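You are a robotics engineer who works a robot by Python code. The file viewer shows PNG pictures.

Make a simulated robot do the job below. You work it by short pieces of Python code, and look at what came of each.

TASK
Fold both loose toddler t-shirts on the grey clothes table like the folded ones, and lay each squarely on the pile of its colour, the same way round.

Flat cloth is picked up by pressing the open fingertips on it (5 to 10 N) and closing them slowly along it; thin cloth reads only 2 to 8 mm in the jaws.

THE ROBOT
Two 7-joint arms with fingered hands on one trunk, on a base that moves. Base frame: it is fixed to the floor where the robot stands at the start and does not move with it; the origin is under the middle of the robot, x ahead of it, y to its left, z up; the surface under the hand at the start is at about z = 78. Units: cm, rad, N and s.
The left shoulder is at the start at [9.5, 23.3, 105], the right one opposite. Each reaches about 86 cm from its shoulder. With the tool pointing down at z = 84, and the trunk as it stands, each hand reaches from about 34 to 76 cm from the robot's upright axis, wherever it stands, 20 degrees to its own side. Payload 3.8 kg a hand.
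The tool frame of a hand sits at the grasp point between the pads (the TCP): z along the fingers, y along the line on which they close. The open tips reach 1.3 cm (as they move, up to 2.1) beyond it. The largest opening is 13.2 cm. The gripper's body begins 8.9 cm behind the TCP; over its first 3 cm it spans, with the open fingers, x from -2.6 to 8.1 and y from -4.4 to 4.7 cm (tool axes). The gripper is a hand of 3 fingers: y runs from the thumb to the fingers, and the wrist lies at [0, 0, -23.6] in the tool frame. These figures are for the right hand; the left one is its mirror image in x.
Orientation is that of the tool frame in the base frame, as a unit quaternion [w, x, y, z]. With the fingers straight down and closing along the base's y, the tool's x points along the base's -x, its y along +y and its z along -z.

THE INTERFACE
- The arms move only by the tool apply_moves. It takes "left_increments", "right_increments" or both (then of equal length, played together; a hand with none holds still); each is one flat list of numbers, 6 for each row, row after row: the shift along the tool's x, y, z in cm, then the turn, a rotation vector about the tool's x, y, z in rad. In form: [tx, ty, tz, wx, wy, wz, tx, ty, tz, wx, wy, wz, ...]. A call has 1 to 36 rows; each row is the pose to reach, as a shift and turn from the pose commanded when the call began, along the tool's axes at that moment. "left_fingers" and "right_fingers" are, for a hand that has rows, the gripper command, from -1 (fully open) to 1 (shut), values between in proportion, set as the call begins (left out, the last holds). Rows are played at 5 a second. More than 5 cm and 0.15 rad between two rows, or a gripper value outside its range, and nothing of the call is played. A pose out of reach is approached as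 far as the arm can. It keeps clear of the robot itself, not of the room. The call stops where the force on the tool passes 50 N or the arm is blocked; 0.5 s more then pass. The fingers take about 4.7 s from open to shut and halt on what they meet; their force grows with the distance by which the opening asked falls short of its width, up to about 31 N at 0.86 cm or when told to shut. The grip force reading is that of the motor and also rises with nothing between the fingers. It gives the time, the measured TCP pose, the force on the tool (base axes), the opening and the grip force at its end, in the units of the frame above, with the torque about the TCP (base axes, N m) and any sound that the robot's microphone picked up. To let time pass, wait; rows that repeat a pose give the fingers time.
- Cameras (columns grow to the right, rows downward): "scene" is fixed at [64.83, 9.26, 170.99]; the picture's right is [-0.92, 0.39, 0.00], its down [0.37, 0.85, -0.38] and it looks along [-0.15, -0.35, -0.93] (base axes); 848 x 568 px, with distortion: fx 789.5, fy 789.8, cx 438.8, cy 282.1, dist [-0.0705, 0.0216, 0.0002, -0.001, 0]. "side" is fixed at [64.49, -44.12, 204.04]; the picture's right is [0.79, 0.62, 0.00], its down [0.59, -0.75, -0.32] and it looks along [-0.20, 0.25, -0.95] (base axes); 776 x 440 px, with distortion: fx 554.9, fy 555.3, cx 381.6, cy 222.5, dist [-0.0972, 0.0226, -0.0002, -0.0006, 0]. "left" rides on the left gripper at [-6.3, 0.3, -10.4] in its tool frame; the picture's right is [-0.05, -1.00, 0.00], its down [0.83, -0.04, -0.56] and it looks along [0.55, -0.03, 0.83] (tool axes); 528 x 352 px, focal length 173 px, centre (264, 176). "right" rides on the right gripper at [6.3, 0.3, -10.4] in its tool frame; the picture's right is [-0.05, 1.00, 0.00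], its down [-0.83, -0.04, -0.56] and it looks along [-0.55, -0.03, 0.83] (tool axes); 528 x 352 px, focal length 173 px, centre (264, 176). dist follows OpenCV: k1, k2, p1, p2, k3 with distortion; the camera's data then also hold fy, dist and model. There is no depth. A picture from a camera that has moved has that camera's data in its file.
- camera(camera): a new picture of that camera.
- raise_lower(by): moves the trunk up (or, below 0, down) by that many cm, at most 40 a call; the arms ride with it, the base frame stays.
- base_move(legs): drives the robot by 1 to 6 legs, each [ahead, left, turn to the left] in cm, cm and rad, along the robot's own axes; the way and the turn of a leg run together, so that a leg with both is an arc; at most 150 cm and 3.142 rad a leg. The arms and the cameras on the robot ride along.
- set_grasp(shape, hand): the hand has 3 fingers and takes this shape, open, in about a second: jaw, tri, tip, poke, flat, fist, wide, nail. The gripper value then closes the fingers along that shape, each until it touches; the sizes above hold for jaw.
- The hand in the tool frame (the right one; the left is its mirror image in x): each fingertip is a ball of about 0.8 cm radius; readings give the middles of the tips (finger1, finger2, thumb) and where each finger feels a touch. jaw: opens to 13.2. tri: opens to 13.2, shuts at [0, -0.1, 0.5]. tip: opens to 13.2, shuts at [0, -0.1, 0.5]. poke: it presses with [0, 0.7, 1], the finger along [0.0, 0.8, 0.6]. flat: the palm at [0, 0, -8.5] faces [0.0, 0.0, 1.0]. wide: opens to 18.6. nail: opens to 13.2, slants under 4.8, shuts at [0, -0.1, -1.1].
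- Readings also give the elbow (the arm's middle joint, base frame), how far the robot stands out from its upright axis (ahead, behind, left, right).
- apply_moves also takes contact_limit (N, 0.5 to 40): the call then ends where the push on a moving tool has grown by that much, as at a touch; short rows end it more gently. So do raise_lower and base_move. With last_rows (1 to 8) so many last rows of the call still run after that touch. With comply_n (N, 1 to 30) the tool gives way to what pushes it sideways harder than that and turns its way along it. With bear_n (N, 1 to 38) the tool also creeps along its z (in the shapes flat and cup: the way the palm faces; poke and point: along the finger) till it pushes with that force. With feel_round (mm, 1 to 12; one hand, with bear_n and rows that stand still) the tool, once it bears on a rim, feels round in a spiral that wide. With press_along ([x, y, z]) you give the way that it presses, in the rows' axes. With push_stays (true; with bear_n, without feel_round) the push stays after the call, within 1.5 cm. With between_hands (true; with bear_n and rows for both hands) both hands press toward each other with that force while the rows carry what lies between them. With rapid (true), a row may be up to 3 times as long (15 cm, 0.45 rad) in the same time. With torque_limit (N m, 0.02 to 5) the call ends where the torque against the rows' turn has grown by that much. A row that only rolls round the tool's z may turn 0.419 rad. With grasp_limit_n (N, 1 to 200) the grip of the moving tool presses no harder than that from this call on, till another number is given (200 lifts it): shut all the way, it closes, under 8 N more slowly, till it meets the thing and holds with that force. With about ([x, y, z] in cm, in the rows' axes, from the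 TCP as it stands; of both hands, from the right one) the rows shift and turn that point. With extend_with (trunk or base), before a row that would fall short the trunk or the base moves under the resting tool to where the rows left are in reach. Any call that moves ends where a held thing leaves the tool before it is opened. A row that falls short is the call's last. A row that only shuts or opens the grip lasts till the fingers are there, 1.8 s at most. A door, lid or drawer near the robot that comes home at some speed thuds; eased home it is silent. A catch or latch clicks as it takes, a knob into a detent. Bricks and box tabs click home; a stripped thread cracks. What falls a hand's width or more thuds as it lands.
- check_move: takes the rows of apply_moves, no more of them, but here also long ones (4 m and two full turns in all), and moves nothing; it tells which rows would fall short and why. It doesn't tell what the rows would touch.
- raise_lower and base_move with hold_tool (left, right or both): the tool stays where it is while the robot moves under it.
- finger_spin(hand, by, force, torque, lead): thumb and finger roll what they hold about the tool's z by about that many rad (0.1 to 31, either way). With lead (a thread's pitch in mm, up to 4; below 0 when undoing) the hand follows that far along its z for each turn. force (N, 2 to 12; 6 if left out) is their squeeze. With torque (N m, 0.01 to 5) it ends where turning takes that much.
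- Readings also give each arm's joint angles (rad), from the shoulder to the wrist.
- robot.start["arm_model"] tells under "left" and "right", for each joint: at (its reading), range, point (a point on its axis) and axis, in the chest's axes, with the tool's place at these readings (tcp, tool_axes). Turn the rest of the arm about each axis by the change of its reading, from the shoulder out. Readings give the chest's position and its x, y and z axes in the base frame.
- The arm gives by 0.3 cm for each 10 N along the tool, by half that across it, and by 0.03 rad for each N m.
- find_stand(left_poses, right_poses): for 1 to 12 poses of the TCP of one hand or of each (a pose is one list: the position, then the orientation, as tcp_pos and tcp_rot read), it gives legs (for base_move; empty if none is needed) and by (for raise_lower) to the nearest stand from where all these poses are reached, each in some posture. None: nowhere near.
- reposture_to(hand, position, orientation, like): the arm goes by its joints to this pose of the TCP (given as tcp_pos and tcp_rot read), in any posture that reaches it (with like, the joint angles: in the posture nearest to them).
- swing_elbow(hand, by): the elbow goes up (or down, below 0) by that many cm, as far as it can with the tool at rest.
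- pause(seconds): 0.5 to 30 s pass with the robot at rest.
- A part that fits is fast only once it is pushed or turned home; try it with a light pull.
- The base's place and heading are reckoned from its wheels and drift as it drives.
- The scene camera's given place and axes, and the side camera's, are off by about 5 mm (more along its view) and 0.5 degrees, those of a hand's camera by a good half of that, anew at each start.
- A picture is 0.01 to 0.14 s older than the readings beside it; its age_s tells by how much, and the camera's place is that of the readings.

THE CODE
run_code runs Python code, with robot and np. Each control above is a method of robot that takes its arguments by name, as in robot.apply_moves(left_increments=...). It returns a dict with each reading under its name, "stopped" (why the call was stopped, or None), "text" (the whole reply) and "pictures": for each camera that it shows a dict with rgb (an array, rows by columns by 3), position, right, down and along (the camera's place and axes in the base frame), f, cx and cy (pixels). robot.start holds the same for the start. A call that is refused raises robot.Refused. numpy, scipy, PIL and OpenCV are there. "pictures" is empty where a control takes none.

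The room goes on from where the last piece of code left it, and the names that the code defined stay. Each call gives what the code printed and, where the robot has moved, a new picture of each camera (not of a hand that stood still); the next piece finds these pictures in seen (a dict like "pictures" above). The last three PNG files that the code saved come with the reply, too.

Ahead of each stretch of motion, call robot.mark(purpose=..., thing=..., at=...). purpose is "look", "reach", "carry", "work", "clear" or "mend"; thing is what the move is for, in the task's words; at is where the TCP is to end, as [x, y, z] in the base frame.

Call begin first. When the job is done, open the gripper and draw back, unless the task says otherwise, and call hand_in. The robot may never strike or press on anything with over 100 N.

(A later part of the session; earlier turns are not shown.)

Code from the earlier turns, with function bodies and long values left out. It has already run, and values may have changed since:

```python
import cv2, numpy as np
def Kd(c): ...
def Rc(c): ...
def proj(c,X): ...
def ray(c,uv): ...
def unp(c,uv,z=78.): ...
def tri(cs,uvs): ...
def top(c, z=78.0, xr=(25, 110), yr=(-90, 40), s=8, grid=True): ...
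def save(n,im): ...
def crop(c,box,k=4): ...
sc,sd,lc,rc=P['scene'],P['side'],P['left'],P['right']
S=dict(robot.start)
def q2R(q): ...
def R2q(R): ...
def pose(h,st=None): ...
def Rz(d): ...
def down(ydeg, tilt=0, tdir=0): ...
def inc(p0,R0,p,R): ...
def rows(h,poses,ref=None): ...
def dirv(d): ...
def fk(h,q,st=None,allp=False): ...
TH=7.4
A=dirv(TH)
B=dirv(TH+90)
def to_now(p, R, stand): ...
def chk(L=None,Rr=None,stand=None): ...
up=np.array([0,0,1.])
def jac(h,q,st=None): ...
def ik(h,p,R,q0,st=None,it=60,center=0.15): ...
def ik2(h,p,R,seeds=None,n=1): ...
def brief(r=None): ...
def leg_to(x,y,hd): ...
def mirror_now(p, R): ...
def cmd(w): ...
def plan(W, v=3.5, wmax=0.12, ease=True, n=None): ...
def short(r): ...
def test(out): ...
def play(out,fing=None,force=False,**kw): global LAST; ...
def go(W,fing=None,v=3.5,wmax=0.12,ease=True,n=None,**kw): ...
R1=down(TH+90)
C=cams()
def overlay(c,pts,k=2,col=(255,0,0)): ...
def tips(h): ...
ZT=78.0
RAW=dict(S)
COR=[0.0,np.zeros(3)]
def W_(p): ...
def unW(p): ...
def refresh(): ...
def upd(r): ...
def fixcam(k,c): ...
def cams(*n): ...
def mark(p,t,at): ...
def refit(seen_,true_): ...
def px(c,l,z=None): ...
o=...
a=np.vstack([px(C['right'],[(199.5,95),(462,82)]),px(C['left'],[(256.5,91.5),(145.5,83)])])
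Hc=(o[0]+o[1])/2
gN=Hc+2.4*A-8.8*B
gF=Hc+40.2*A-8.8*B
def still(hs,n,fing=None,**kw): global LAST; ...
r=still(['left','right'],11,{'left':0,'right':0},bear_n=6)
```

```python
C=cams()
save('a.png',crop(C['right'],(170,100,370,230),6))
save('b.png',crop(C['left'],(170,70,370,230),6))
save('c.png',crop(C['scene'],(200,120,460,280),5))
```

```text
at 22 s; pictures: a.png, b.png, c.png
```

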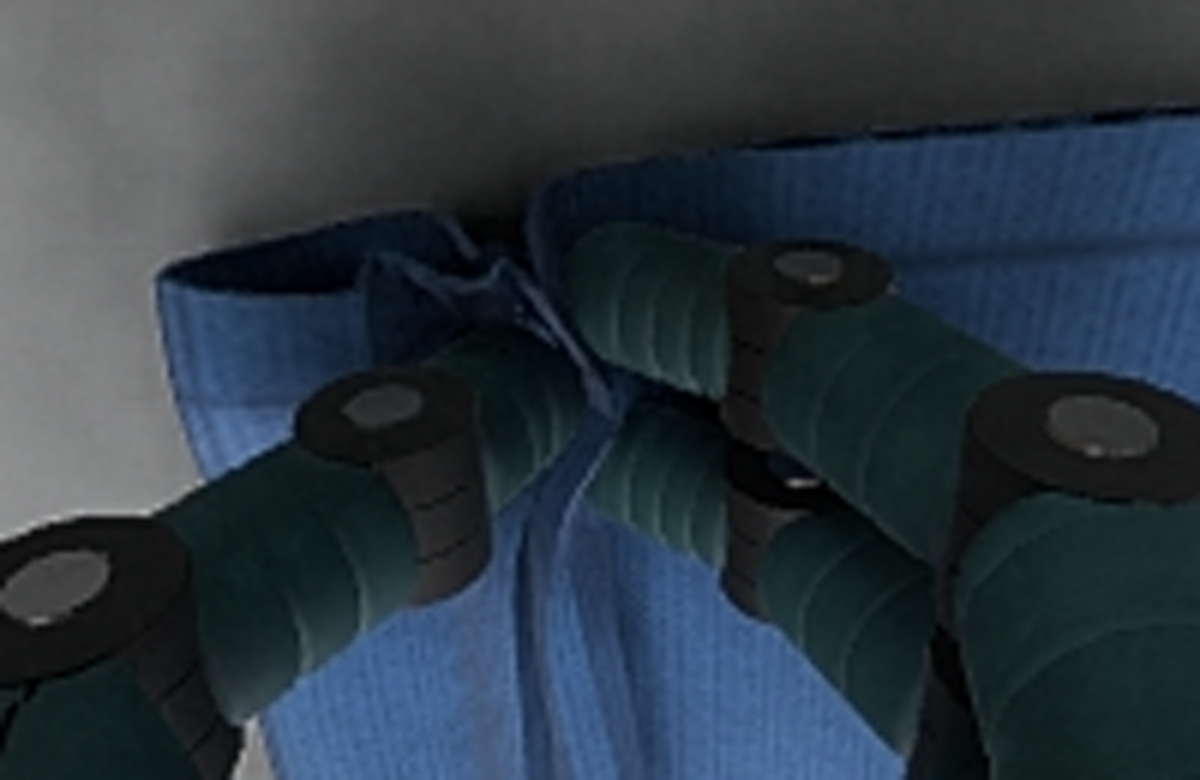

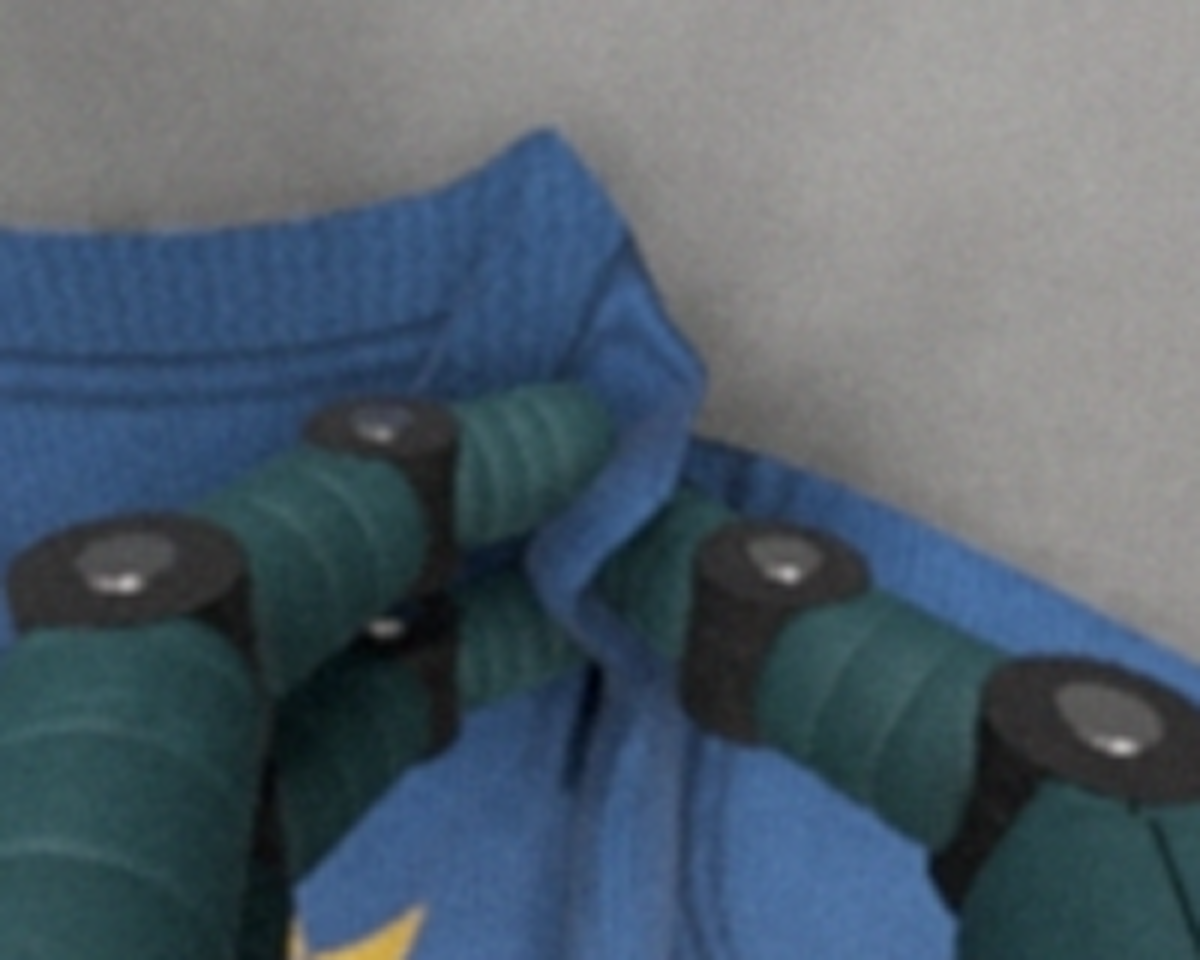

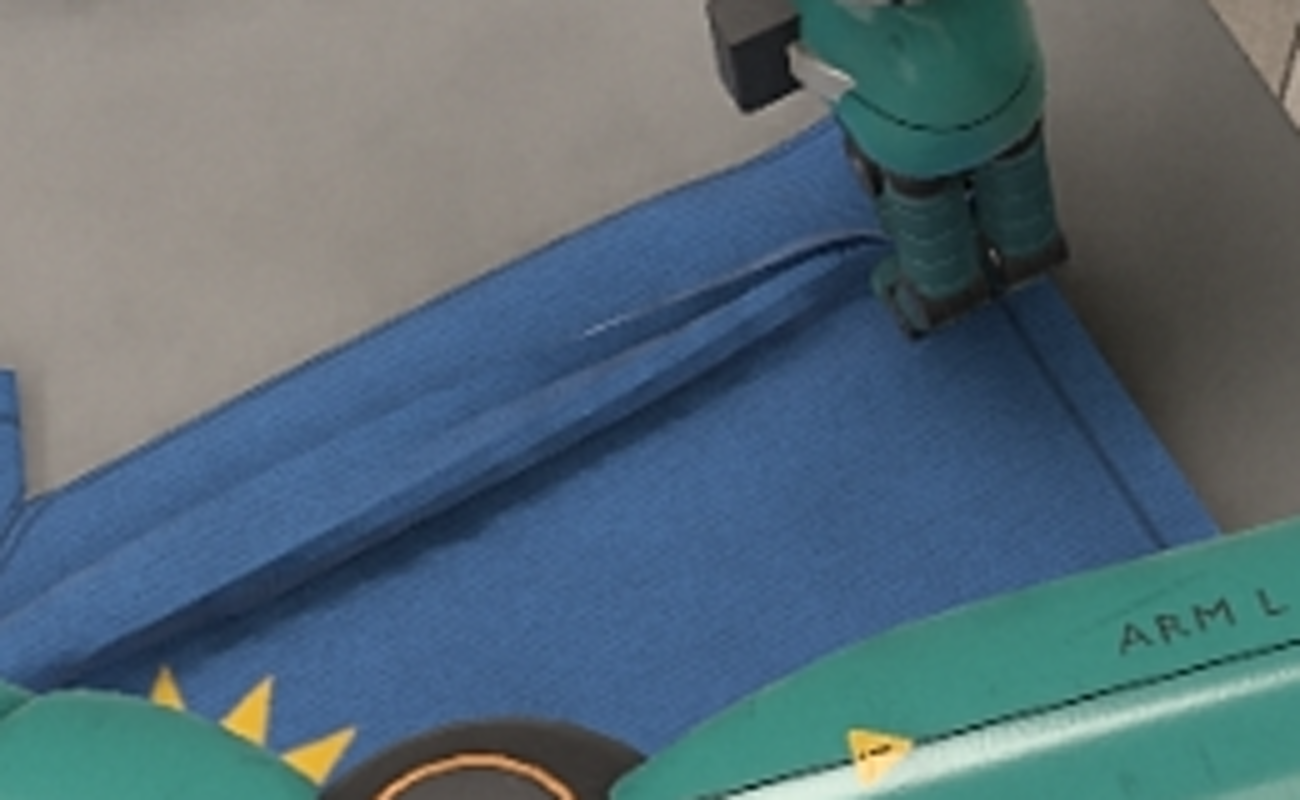

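```python
def pair(mid,az,L,z,tilt=0,yoff=90):
    # az: direction from right hand to left hand; tilt leans the fingers toward az-90
    d=dirv(az);m=np.array([mid[0],mid[1],z],float);R=down(az+yoff,tilt,az-90)
    return (m+d*L/2,R),(m-d*L/2,R)
def pairs(l): 
    ps=[pair(*a) for a in l];return {'left':[p[0] for p in ps],'right':[p[1] for p in ps]}
pl,pr=pose('left')[0],pose('right')[0];m0=(pl+pr)/2;print(m0,np.linalg.norm(pl-pr))
Wl=pairs([(m0+[-0.5,0,0],TH,38,85,0),(m0+[-3,0,0],TH+6,38.2,97,12),((63.5,-47),32,38.2,118,42)])
out=plan(Wl,v=2.8);print(len(out['left']),test(out))
mark('work','blue t-shirt',Wl['left'][-1][0])
r=play(out);brief(r)
```

```text
[ 69.04 -40.62  79.53] 37.738055063821186
18 {}
left [ 79.81 -37.05 117.72] F [-0.8, -1.4, 0.0] w 0.0 g 30.4 q [ 2.31  1.59 -1.01  1.52 -1.38  1.52  0.19]
right [ 47.3  -57.08 117.78] F [1.2, 3.3, -2.0] w 0.0 g 31.1 q [ 2.85  0.76 -1.29  1.72  1.69 -2.01 -1.28]
base [12.77, -28.73, -0.6274] t 25.8
at 26 s; pictures: scene, right, left, side
```

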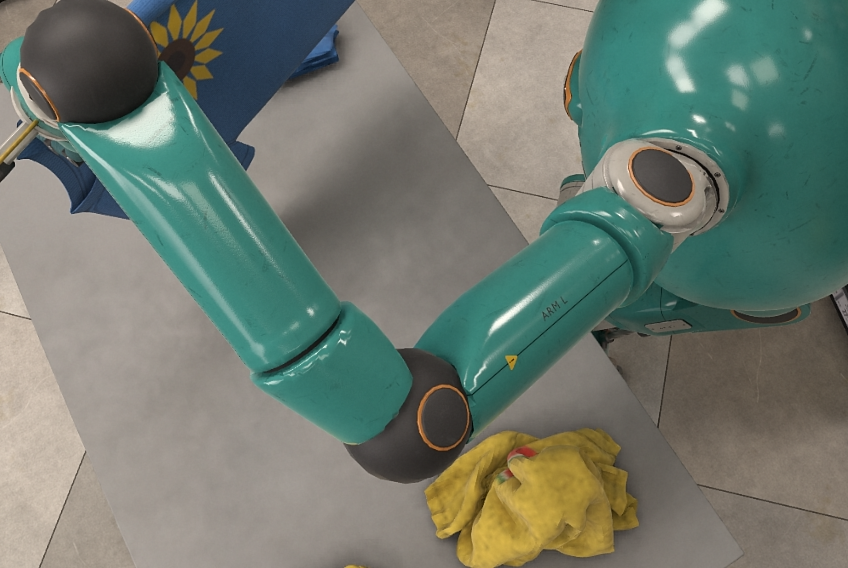

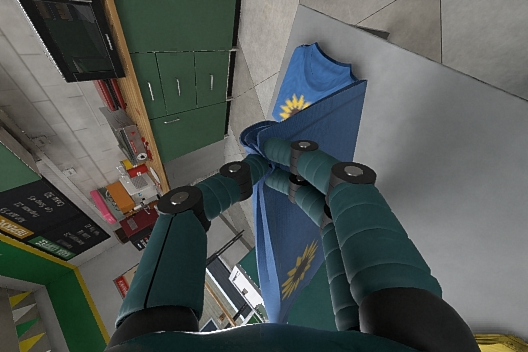

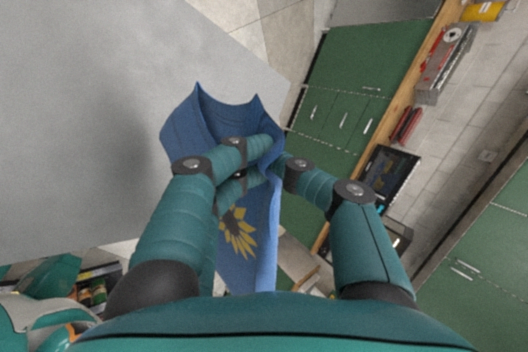

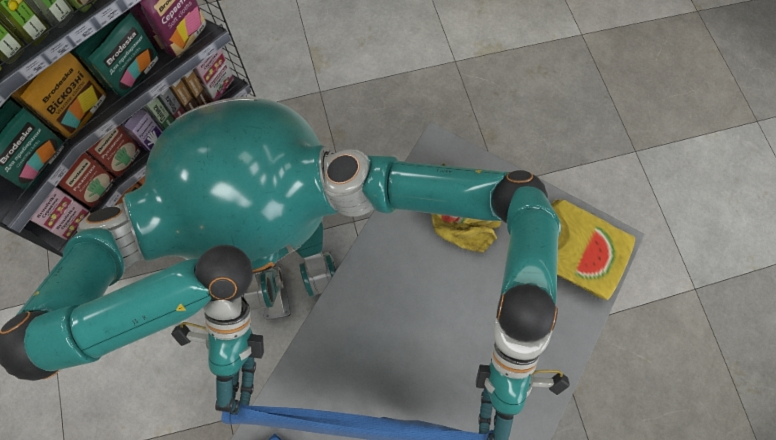

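```python
T0=np.array([31.45,18.9,0])
def tw(v,u,z=ZT): return T0+v*A-u*B+z*up
def wt(p): 
    d=np.array(p,float)-T0; return np.stack([d@A,-d@B,d[...,2]],-1)
def ttop(c,z=ZT,vr=(-8,68),ur=(-5,110),s=9,grid=True):
    vs=np.arange(vr[1],vr[0],-1/s);us=np.arange(ur[0],ur[1],1/s)
    U,V=np.meshgrid(us,vs)
    X=T0+V[...,None]*A-U[...,None]*B+z*up
    uv=proj(c,X).astype(np.float32)
    im=cv2.remap(np.ascontiguousarray(c['rgb']),uv[...,0],uv[...,1],cv2.INTER_CUBIC)
    if grid:
        st=10 if s<14 else 5
        ov=im.copy()
        for v in range(int(np.ceil(vr[0]/st))*st,int(vr[1])+1,st):
            r=int(round((vr[1]-v)*s)); cv2.line(ov,(0,r),(im.shape[1],r),(255,255,255),1)
            for I in(im,ov): cv2.putText(I,str(v),(2,r-2),0,0.45,(255,0,0),1)
        for u in range(int(np.ceil(ur[0]/st))*st,int(ur[1])+1,st):
            q=int(round((u-ur[0])*s)); cv2.line(ov,(q,0),(q,im.shape[0]),(255,255,255),1)
            for I in(im,ov): cv2.putText(I,str(u),(q+2,12),0,0.45,(255,0,0),1)
        im=cv2.addWeighted(im,0.75,ov,0.25,0)
    return im
sp=tw(-25,55)
mark('work','blue t-shirt',tw(28,42,118))
r=upd(robot.base_move(legs=[leg_to(sp[0],sp[1],TH)]));brief(r)
C=cams()
save('a.png',ttop(C['left']));save('b.png',ttop(C['right']));save('c.png',np.vstack([ttop(sc),ttop(sd)]))
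```

```text
left [ 67.54   2.71 117.63] F [0.3, -1.3, 0.3] w 0.0 g 31.6 q [ 2.31  1.59 -1.01  1.52 -1.38  1.52  0.19]
right [ 58.45 -34.4  117.76] F [-1.7, 3.1, -1.7] w 0.0 g 31.4 q [ 2.85  0.76 -1.29  1.73  1.68 -2.01 -1.28]
base [13.92, -38.58, 0.1516] t 29.0
at 31 s; pictures: scene, right, left, side, a.png, b.png, c.png
```

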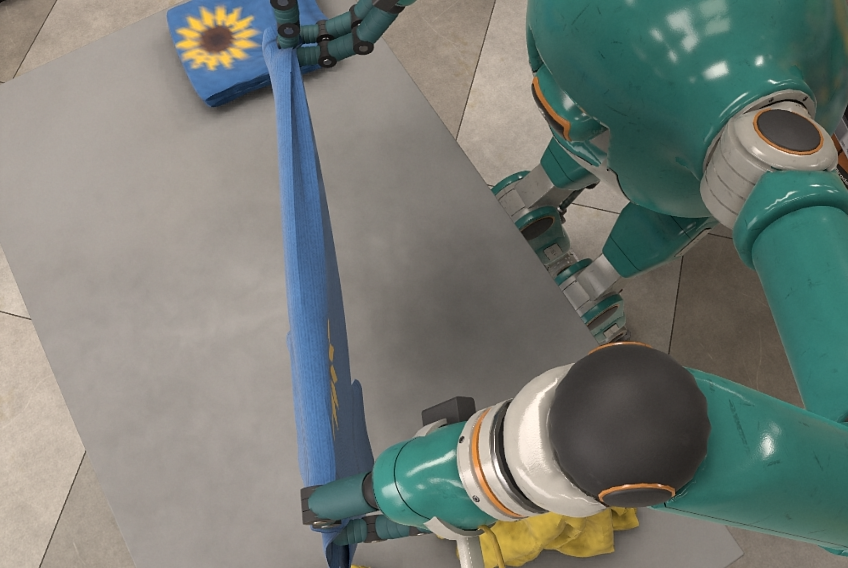

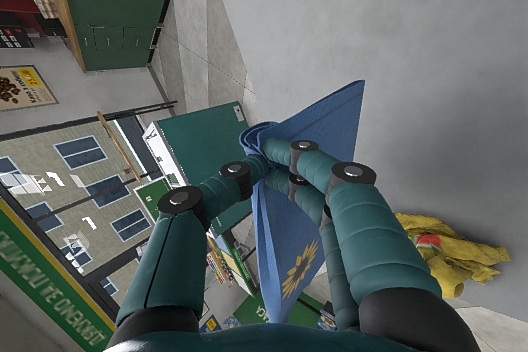

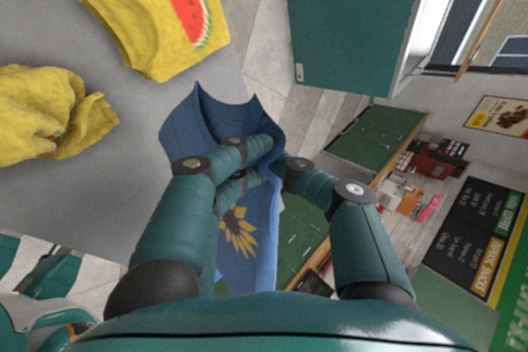

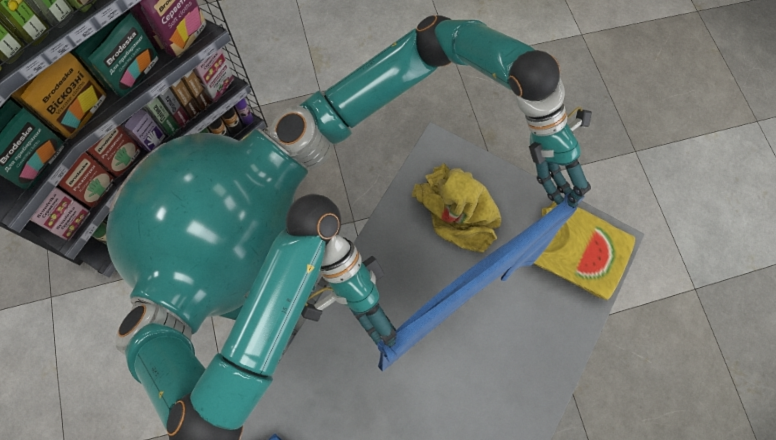

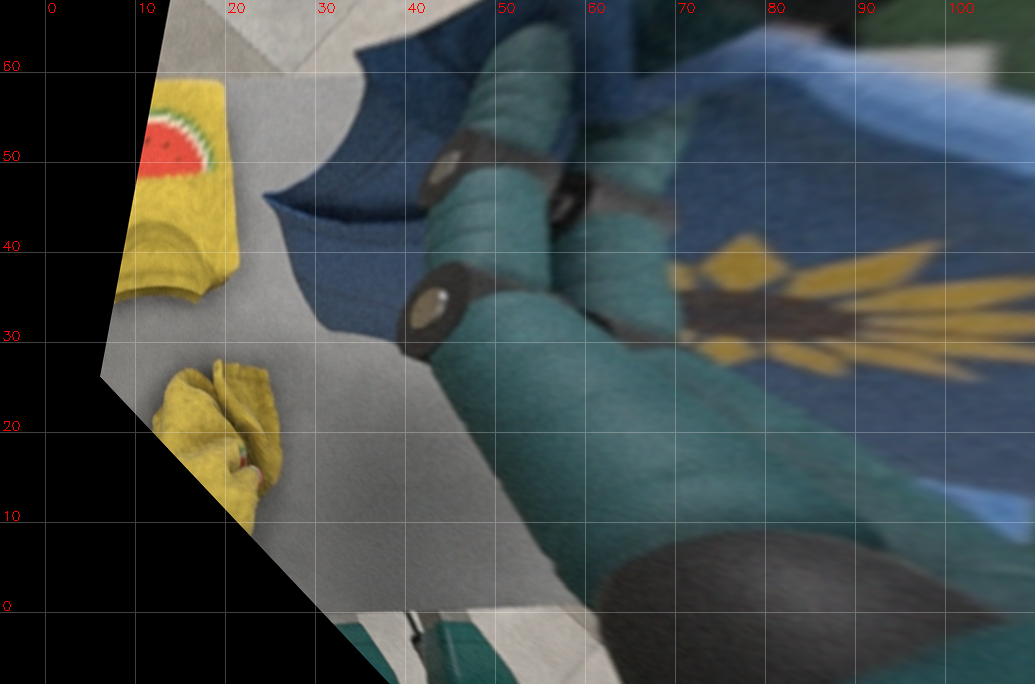

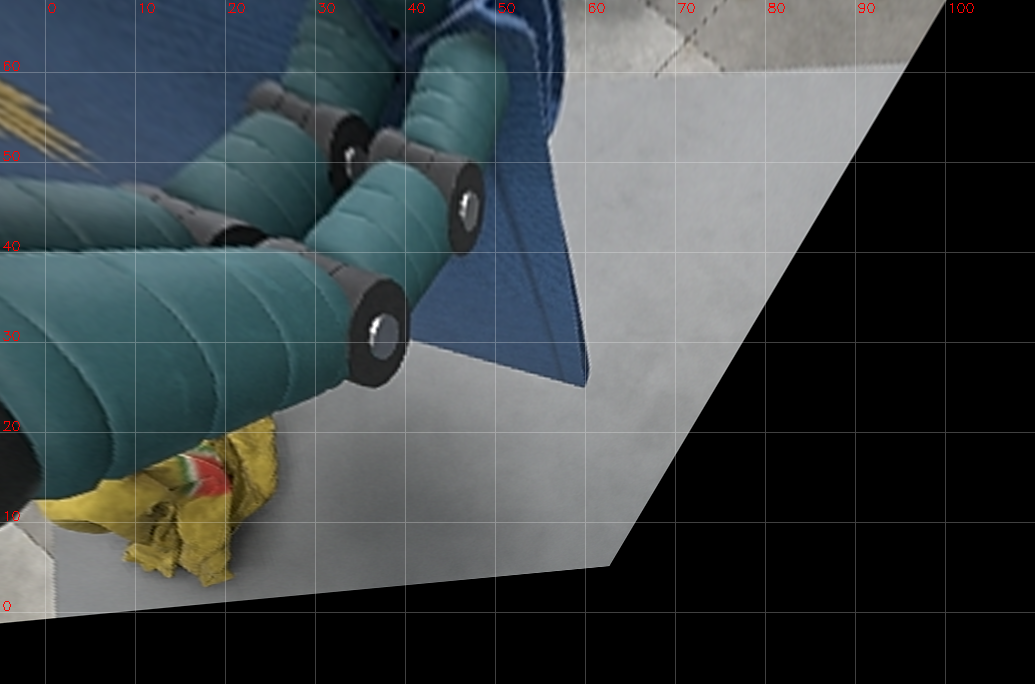

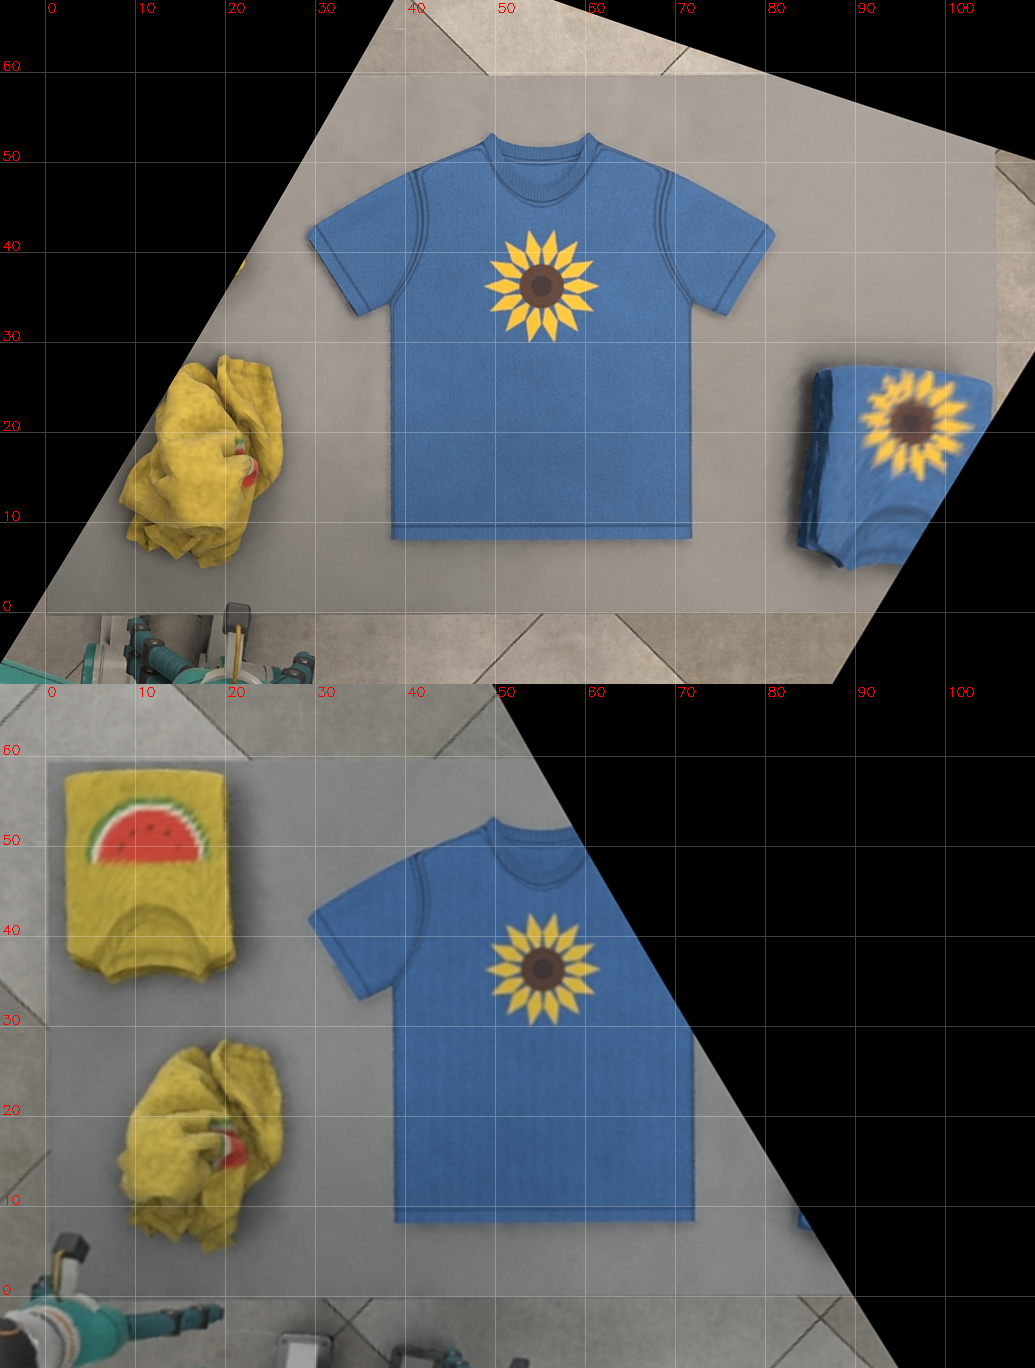

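```python
AZ=TH+90
Wl=pairs([(tw(43,50),AZ-6,38.2,117,52),(tw(52,55.6),AZ,38.2,114,55),(tw(46.5,55.6),AZ,38.2,108.3,50),(tw(36,55.6),AZ,38.2,99.3,42),(tw(24.5,55.6),AZ,38.2,89.5,34),(tw(14.5,55.6),AZ,38.1,82.5,27),(tw(10.5,55.6),AZ,38.0,80.8,25)])
out=plan(Wl,v=2.7);print(len(out['left']),test(out))
mark('work','blue t-shirt',Wl['left'][-1][0])
r=play(out);brief(r)
```

```text
36 {'left hand would fall short': 'row 32, 33, 34, 35, 36 (row 32: joint 4, 6 at its end (1 is at the shoulder); short by 2.4 cm and 0.017 rad; the last pose is in reach with the trunk moved by 10.0 cm; with extend_with the robot looks for a place from which the rows are in reach)', 'right hand would fall short': 'row 30, 31, 32, 33, 34, 35, 36 (row 30: joint 4 at its end (1 is at the shoulder); short by 0.6 cm and 0.0 rad; the last pose is in reach with the trunk moved by -25.0 cm; with extend_with the robot looks for a place from which the rows are in reach)'}
Traceback (most recent call last):
  File "code19", line 6, in <module>
    r=play(out);brief(r)
  File "code10", line 32, in play
    if s: raise RuntimeError(str(s))
          ^^^^^^^^^^^^^^^^^^^^^^^^^^
RuntimeError: {'left hand would fall short': 'row 32, 33, 34, 35, 36 (row 32: joint 4, 6 at its end (1 is at the shoulder); short by 2.4 cm and 0.017 rad; the last pose is in reach with the trunk moved by 10.0 cm; with extend_with the robot looks for a place from which the rows are in reach)', 'right hand would fall short': 'row 30, 31, 32, 33, 34, 35, 36 (row 30: joint 4 at its end (1 is at the shoulder); short by 0.6 cm and 0.0 rad; the last pose is in reach with the trunk moved by -25.0 cm; with extend_with the robot looks for a place from which the rows are in reach)'}
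at 31 s; pictures: scene, side
```

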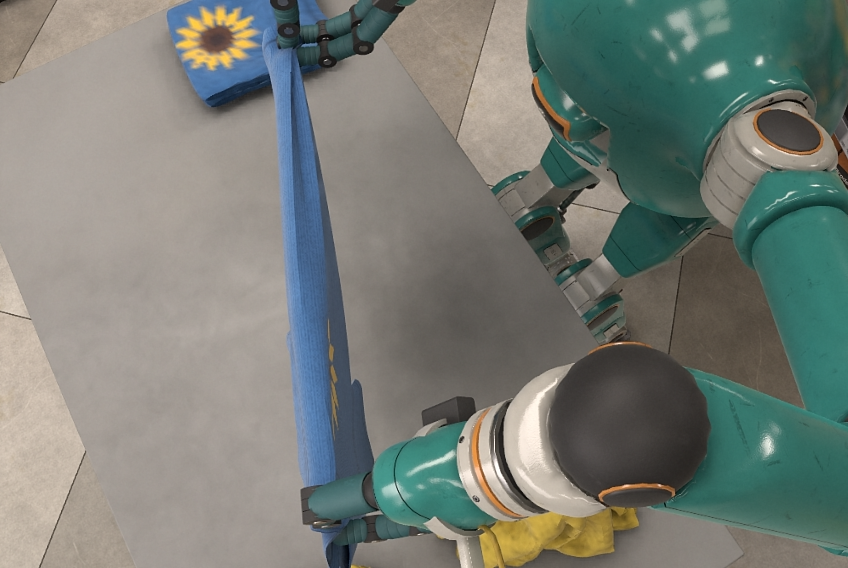

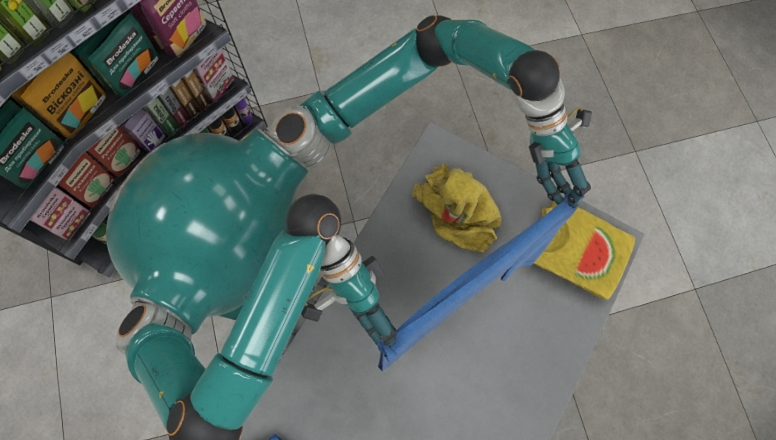

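```python
for tl,ve in [(5,10.5),(10,11.5),(12,12.5),(15,13.5),(20,15)]:
    Wl=pairs([(tw(43,50),AZ-6,38.2,117,52),(tw(53,55.6),AZ,38.2,114,55),(tw(ve+36.5,55.6),AZ,38.2,108.3,48),(tw(ve+26,55.6),AZ,38.2,99.3,37),(tw(ve+14.5,55.6),AZ,38.2,89.5,tl+12),(tw(ve+4,55.6),AZ,38.1,82.2,tl+3),(tw(ve,55.6),AZ,38.0,80.5,tl)])
    out=plan(Wl,v=2.8);print(tl,ve,len(out['left']),test(out))
```

```text
5 10.5 36 {'right hand would fall short': 'row 36 (row 36: joint 3, 4 at its end (1 is at the shoulder); short by 1.1 cm and 0.0 rad; another posture of the arm reaches the last pose; with extend_with the robot looks for a place from which the rows are in reach)'}
10 11.5 35 {'left hand would fall short': 'row 35 (row 35: joint 4, 6 at its end (1 is at the shoulder); short by 0.5 cm and 0.0 rad; another posture of the arm reaches the last pose; with extend_with the robot looks for a place from which the rows are in reach)', 'right hand would fall short': 'row 34, 35 (row 34: joint 4, 6 at its end (1 is at the shoulder); short by 1.5 cm and 0.017 rad; another posture of the arm reaches the last pose; with extend_with the robot looks for a place from which the rows are in reach)'}
12 12.5 35 {'right hand would fall short': 'row 33, 34, 35 (row 33: joint 4 at its end (1 is at the shoulder); short by 0.8 cm and 0.017 rad; another posture of the arm reaches the last pose; with extend_with the robot looks for a place from which the rows are in reach)'}
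15 13.5 35 {'left hand would fall short': 'row 34, 35 (row 34: joint 4 at its end (1 is at the shoulder); short by 0.6 cm and 0.0 rad; another posture of the arm reaches the last pose; with extend_with the robot looks for a place from which the rows are in reach)', 'right hand would fall short': 'row 34, 35 (row 34: joint 4, 6 at its end (1 is at the shoulder); short by 1.5 cm and 0.017 rad; another posture of the arm reaches the last pose; with extend_with the robot looks for a place from which the rows are in reach)'}
20 15 35 {'left hand would fall short': 'row 34, 35 (row 34: joint 4 at its end (1 is at the shoulder); short by 0.5 cm and 0.0 rad; another posture of the arm reaches the last pose; with extend_with the robot looks for a place from which the rows are in reach)', 'right hand would fall short': 'row 33, 34, 35 (row 33: joint 4 at its end (1 is at the shoulder); short by 1.6 cm and 0.017 rad; another posture of the arm reaches the last pose; with extend_with the robot looks for a place from which the rows are in reach)'}
at 31 s; pictures: scene, side
```

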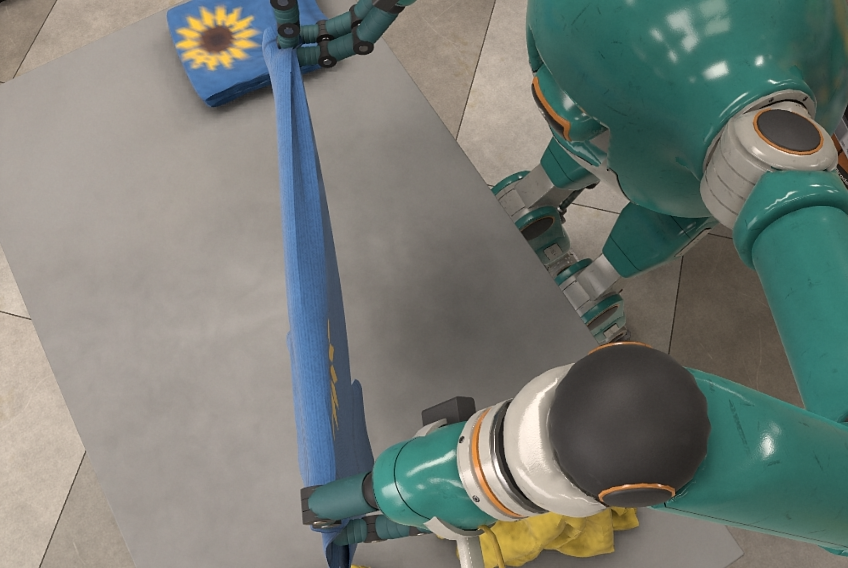

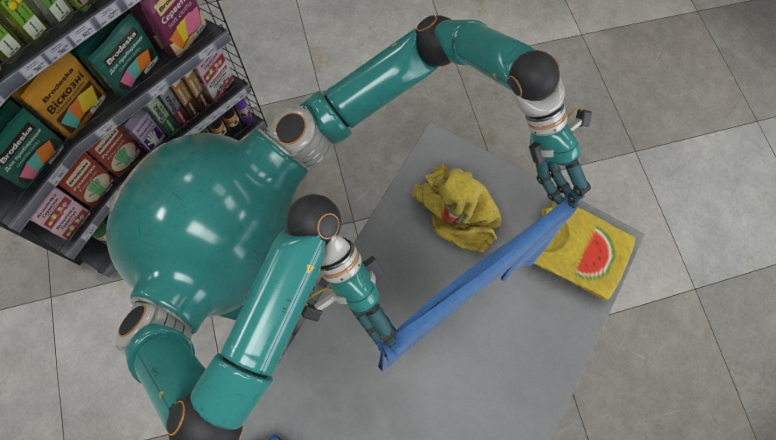

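```python
tl,ve=12,14.7
Wl=pairs([(tw(44,50),AZ-6,38.2,117,52),(tw(55,55.6),AZ,38.2,114,55),(tw(ve+34.8,55.6),AZ,38.2,108.3,48),(tw(ve+25,55.6),AZ,38.2,99.3,37),(tw(ve+14,55.6),AZ,38.2,89.5,tl+12),(tw(ve+4,55.6),AZ,38.1,82.2,tl+3),(tw(ve,55.6),AZ,38.0,80.5,tl)])
out=plan(Wl,v=2.8);print(len(out['left']),test(out))
mark('work','blue t-shirt',Wl['left'][-1][0])
r=play(out);brief(r)
```

```text
36 {}
left [ 50.7  -15.59  80.49] F [0.5, -1.2, 0.2] w 0.0 g 31.2 q [ 1.9   1.35 -1.32  2.47 -1.75  1.43  1.57]
right [ 55.6  -53.23  80.44] F [-0.4, 1.3, 0.0] w 0.0 g 31.3 q [ 1.71  1.46 -1.12  2.51  1.39 -1.47 -1.64]
base [13.92, -38.59, 0.1516] t 38.9
at 39 s; pictures: scene, right, left, side
```

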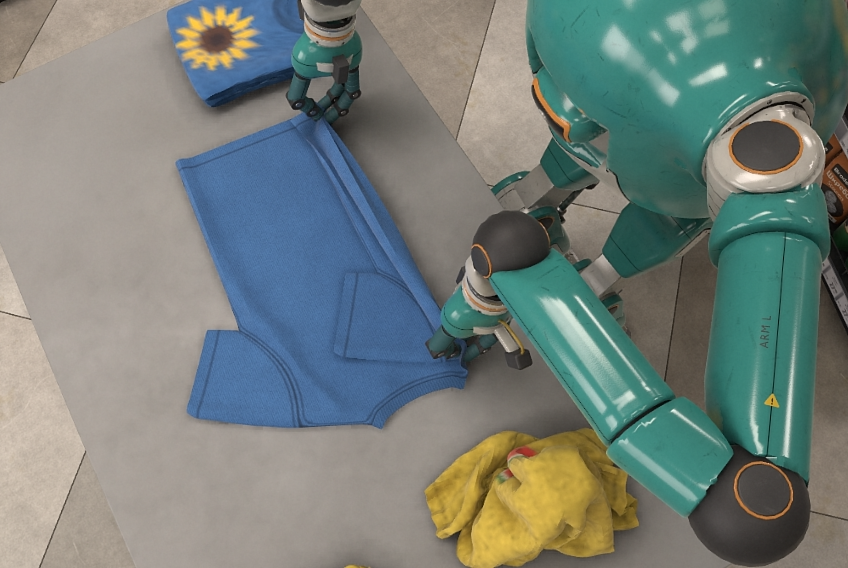

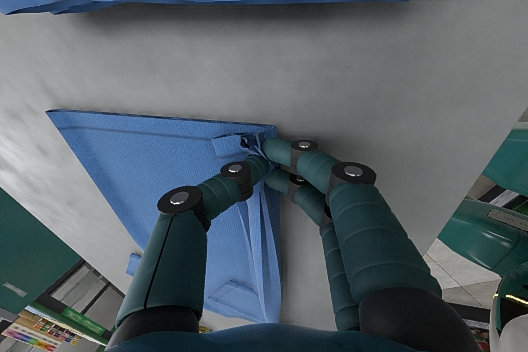

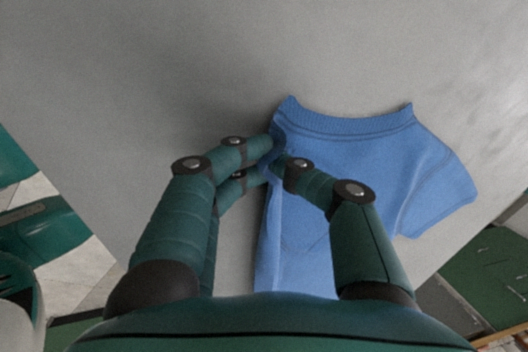

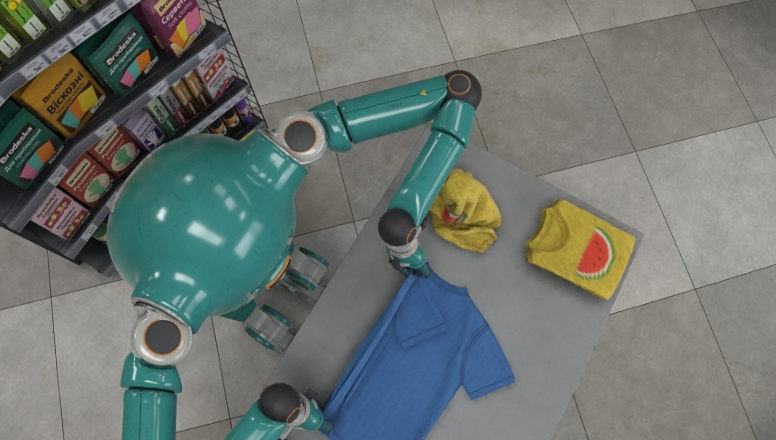

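```python
C=cams('scene');print(wt(px(C['scene'],[(177,160),(187,415),(208,330),(238,330),(381,429),(463,388)])))
R2=down(TH+180)
mark('clear','blue t-shirt',tw(28,42,91))
r=still(['left','right'],6,{'left':4.5,'right':4.5})
pl,Rl=pose('left');pr,Rr=pose('right')
r=go({'left':[(pl+5*up+0.5*A,Rl),(tw(30,42,91),R2)],'right':[(pr+5*up+0.5*A,Rr),(tw(30,75,90),R2)]},v=3);brief(r)
C=cams()
save('a.png',ttop(C['scene'],vr=(5,60),ur=(25,85),s=16))
```

```text
[[34.22 80.13 78.  ]
 [47.33 46.94 78.  ]
 [40.65 55.48 78.  ]
 [37.4  53.56 78.  ]
 [28.07 33.68 78.  ]
 [17.12 32.99 78.  ]]
left [ 66.71 -18.88  90.96] F [0.2, 0.2, 0.0] w 4.57 g 0.1 q [ 2.15  0.98 -1.28  1.56 -1.39  1.69  1.06]
right [ 70.8  -51.54  89.99] F [0.1, -0.1, -0.1] w 4.48 g 0.0 q [ 1.94  1.2  -1.07  1.68  1.68 -1.76 -2.17]
base [13.92, -38.59, 0.1516] t 43.9
at 44 s; pictures: scene, right, left, side, a.png
```

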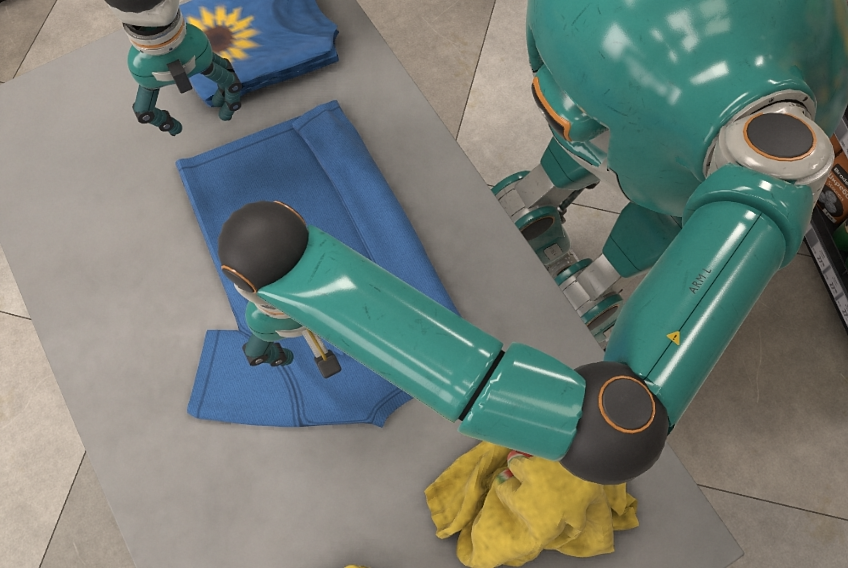

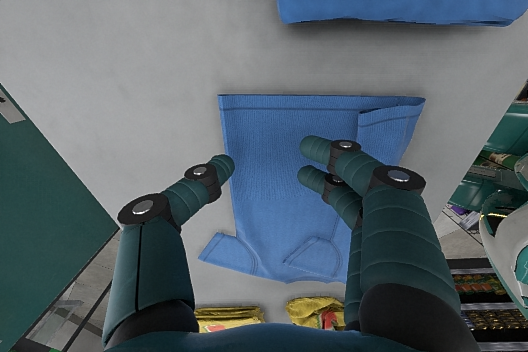

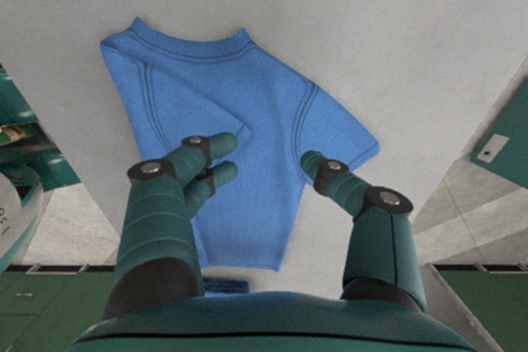

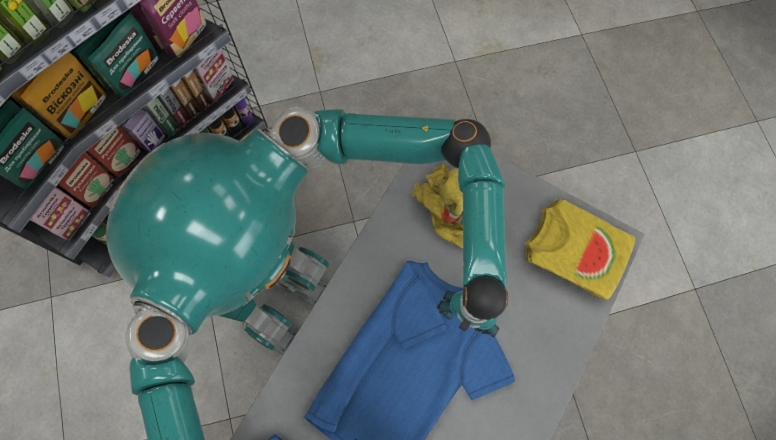

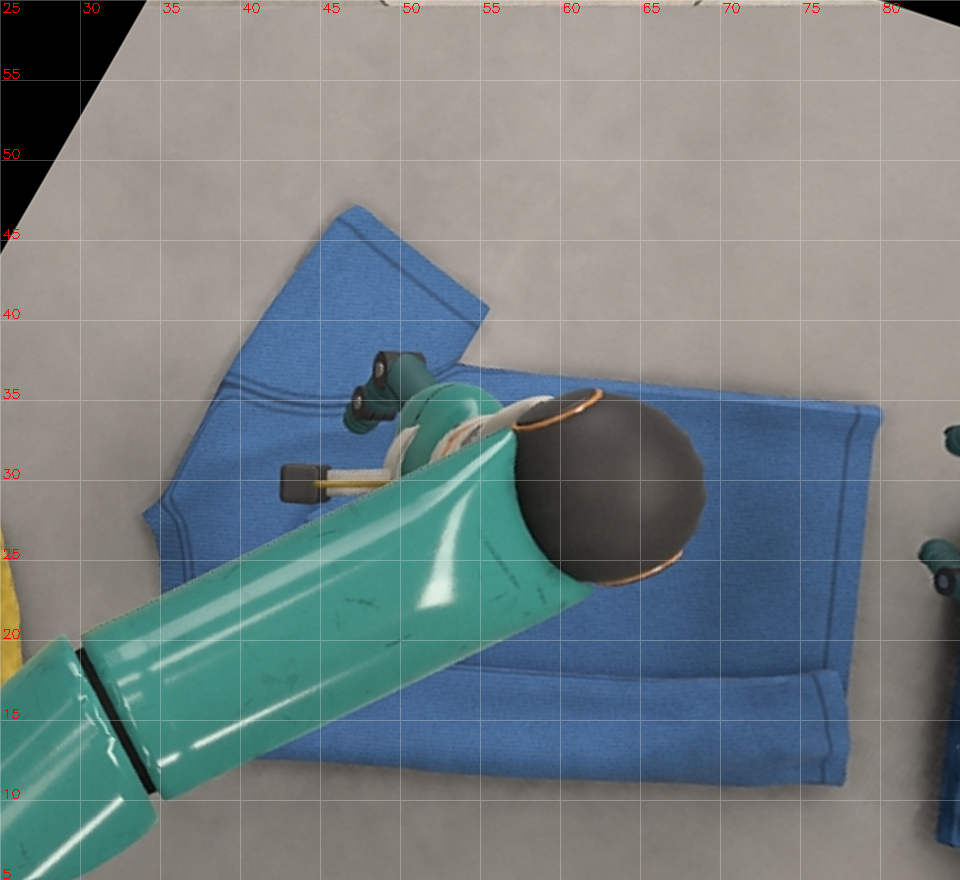

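```python
kw=dict(vr=(5,52),ur=(28,85),s=16)
save('a.png',ttop(C['side'],78.3,**kw));save('b.png',ttop(C['left'],78.3,**kw));save('c.png',ttop(C['right'],78.3,**kw))
```

```text
at 44 s; pictures: a.png, b.png, c.png
```

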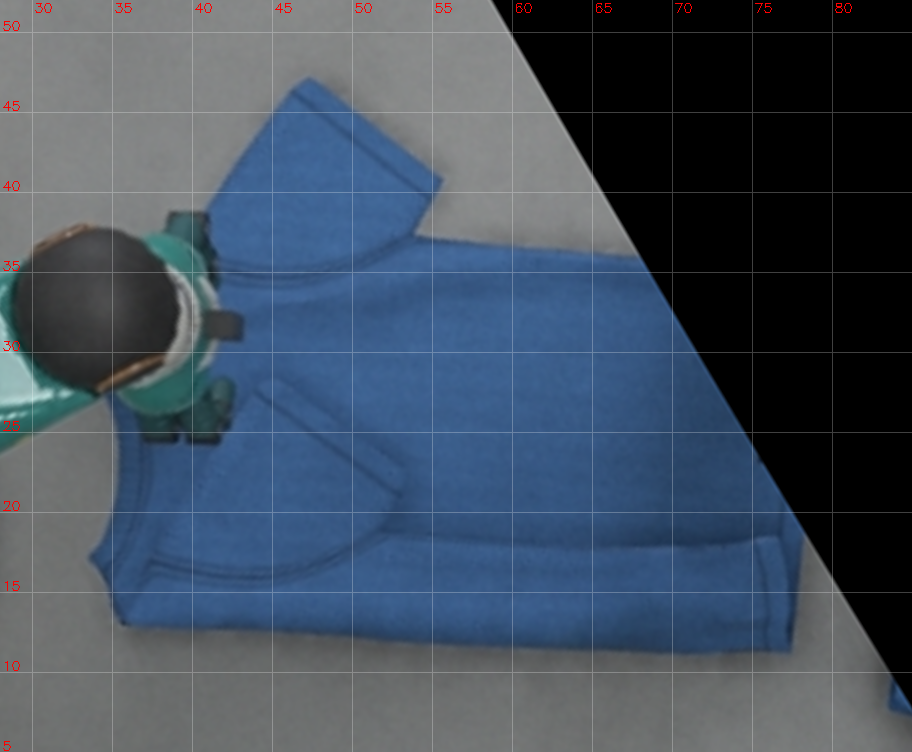

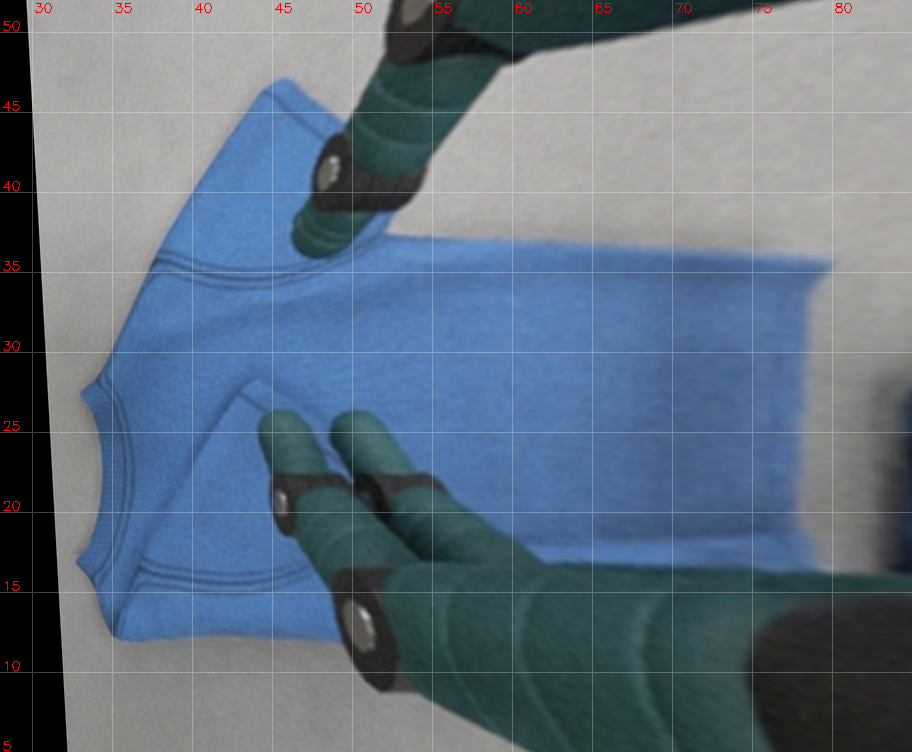

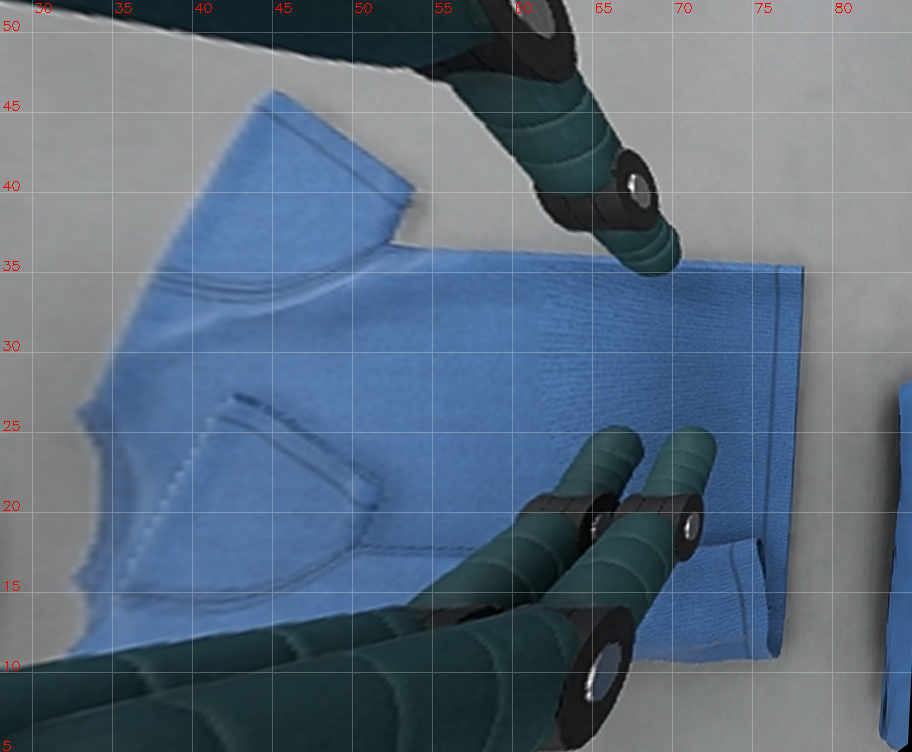

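```python
refit([tw(47.0,45.7),tw(16.8,32.7),tw(27.4,32.9),tw(10.9,76.7),tw(35.3,78.2)],[tw(47.1,47.2),tw(17.1,33.5),tw(27.9,33.9),tw(11.1,77.5),tw(34.6,79.6)])
gL=tw(43.6,47.6,80.6);gR=tw(32.2,77.0,80.6)
Rr=down(TH+180-3)
out=plan({'left':[(gL+3.5*up,R2),(gL,R2)],'right':[(gR+3.5*up,Rr),(gR,Rr)]},v=3);print(test(out))
print(chk([(gL+3*up,R2),(gL-1.5*up,R2)])['text'])
```

```text
resid [[ 0.09  0.09]
 [ 0.14 -0.11]
 [-0.07 -0.11]
 [-0.5  -0.09]
 [ 0.34  0.22]]
COR [np.float64(1.3729871069406836), array([-0.51, -1.14,  0.  ])]
{}
every row is in reach
left fingertips at the last pose, as now bent (base frame): [[77.6, -22.7, 78.6], [77.8, -25.1, 78.6], [83.9, -23.2, 78.7]]
at 44 s; pictures: scene, side
```

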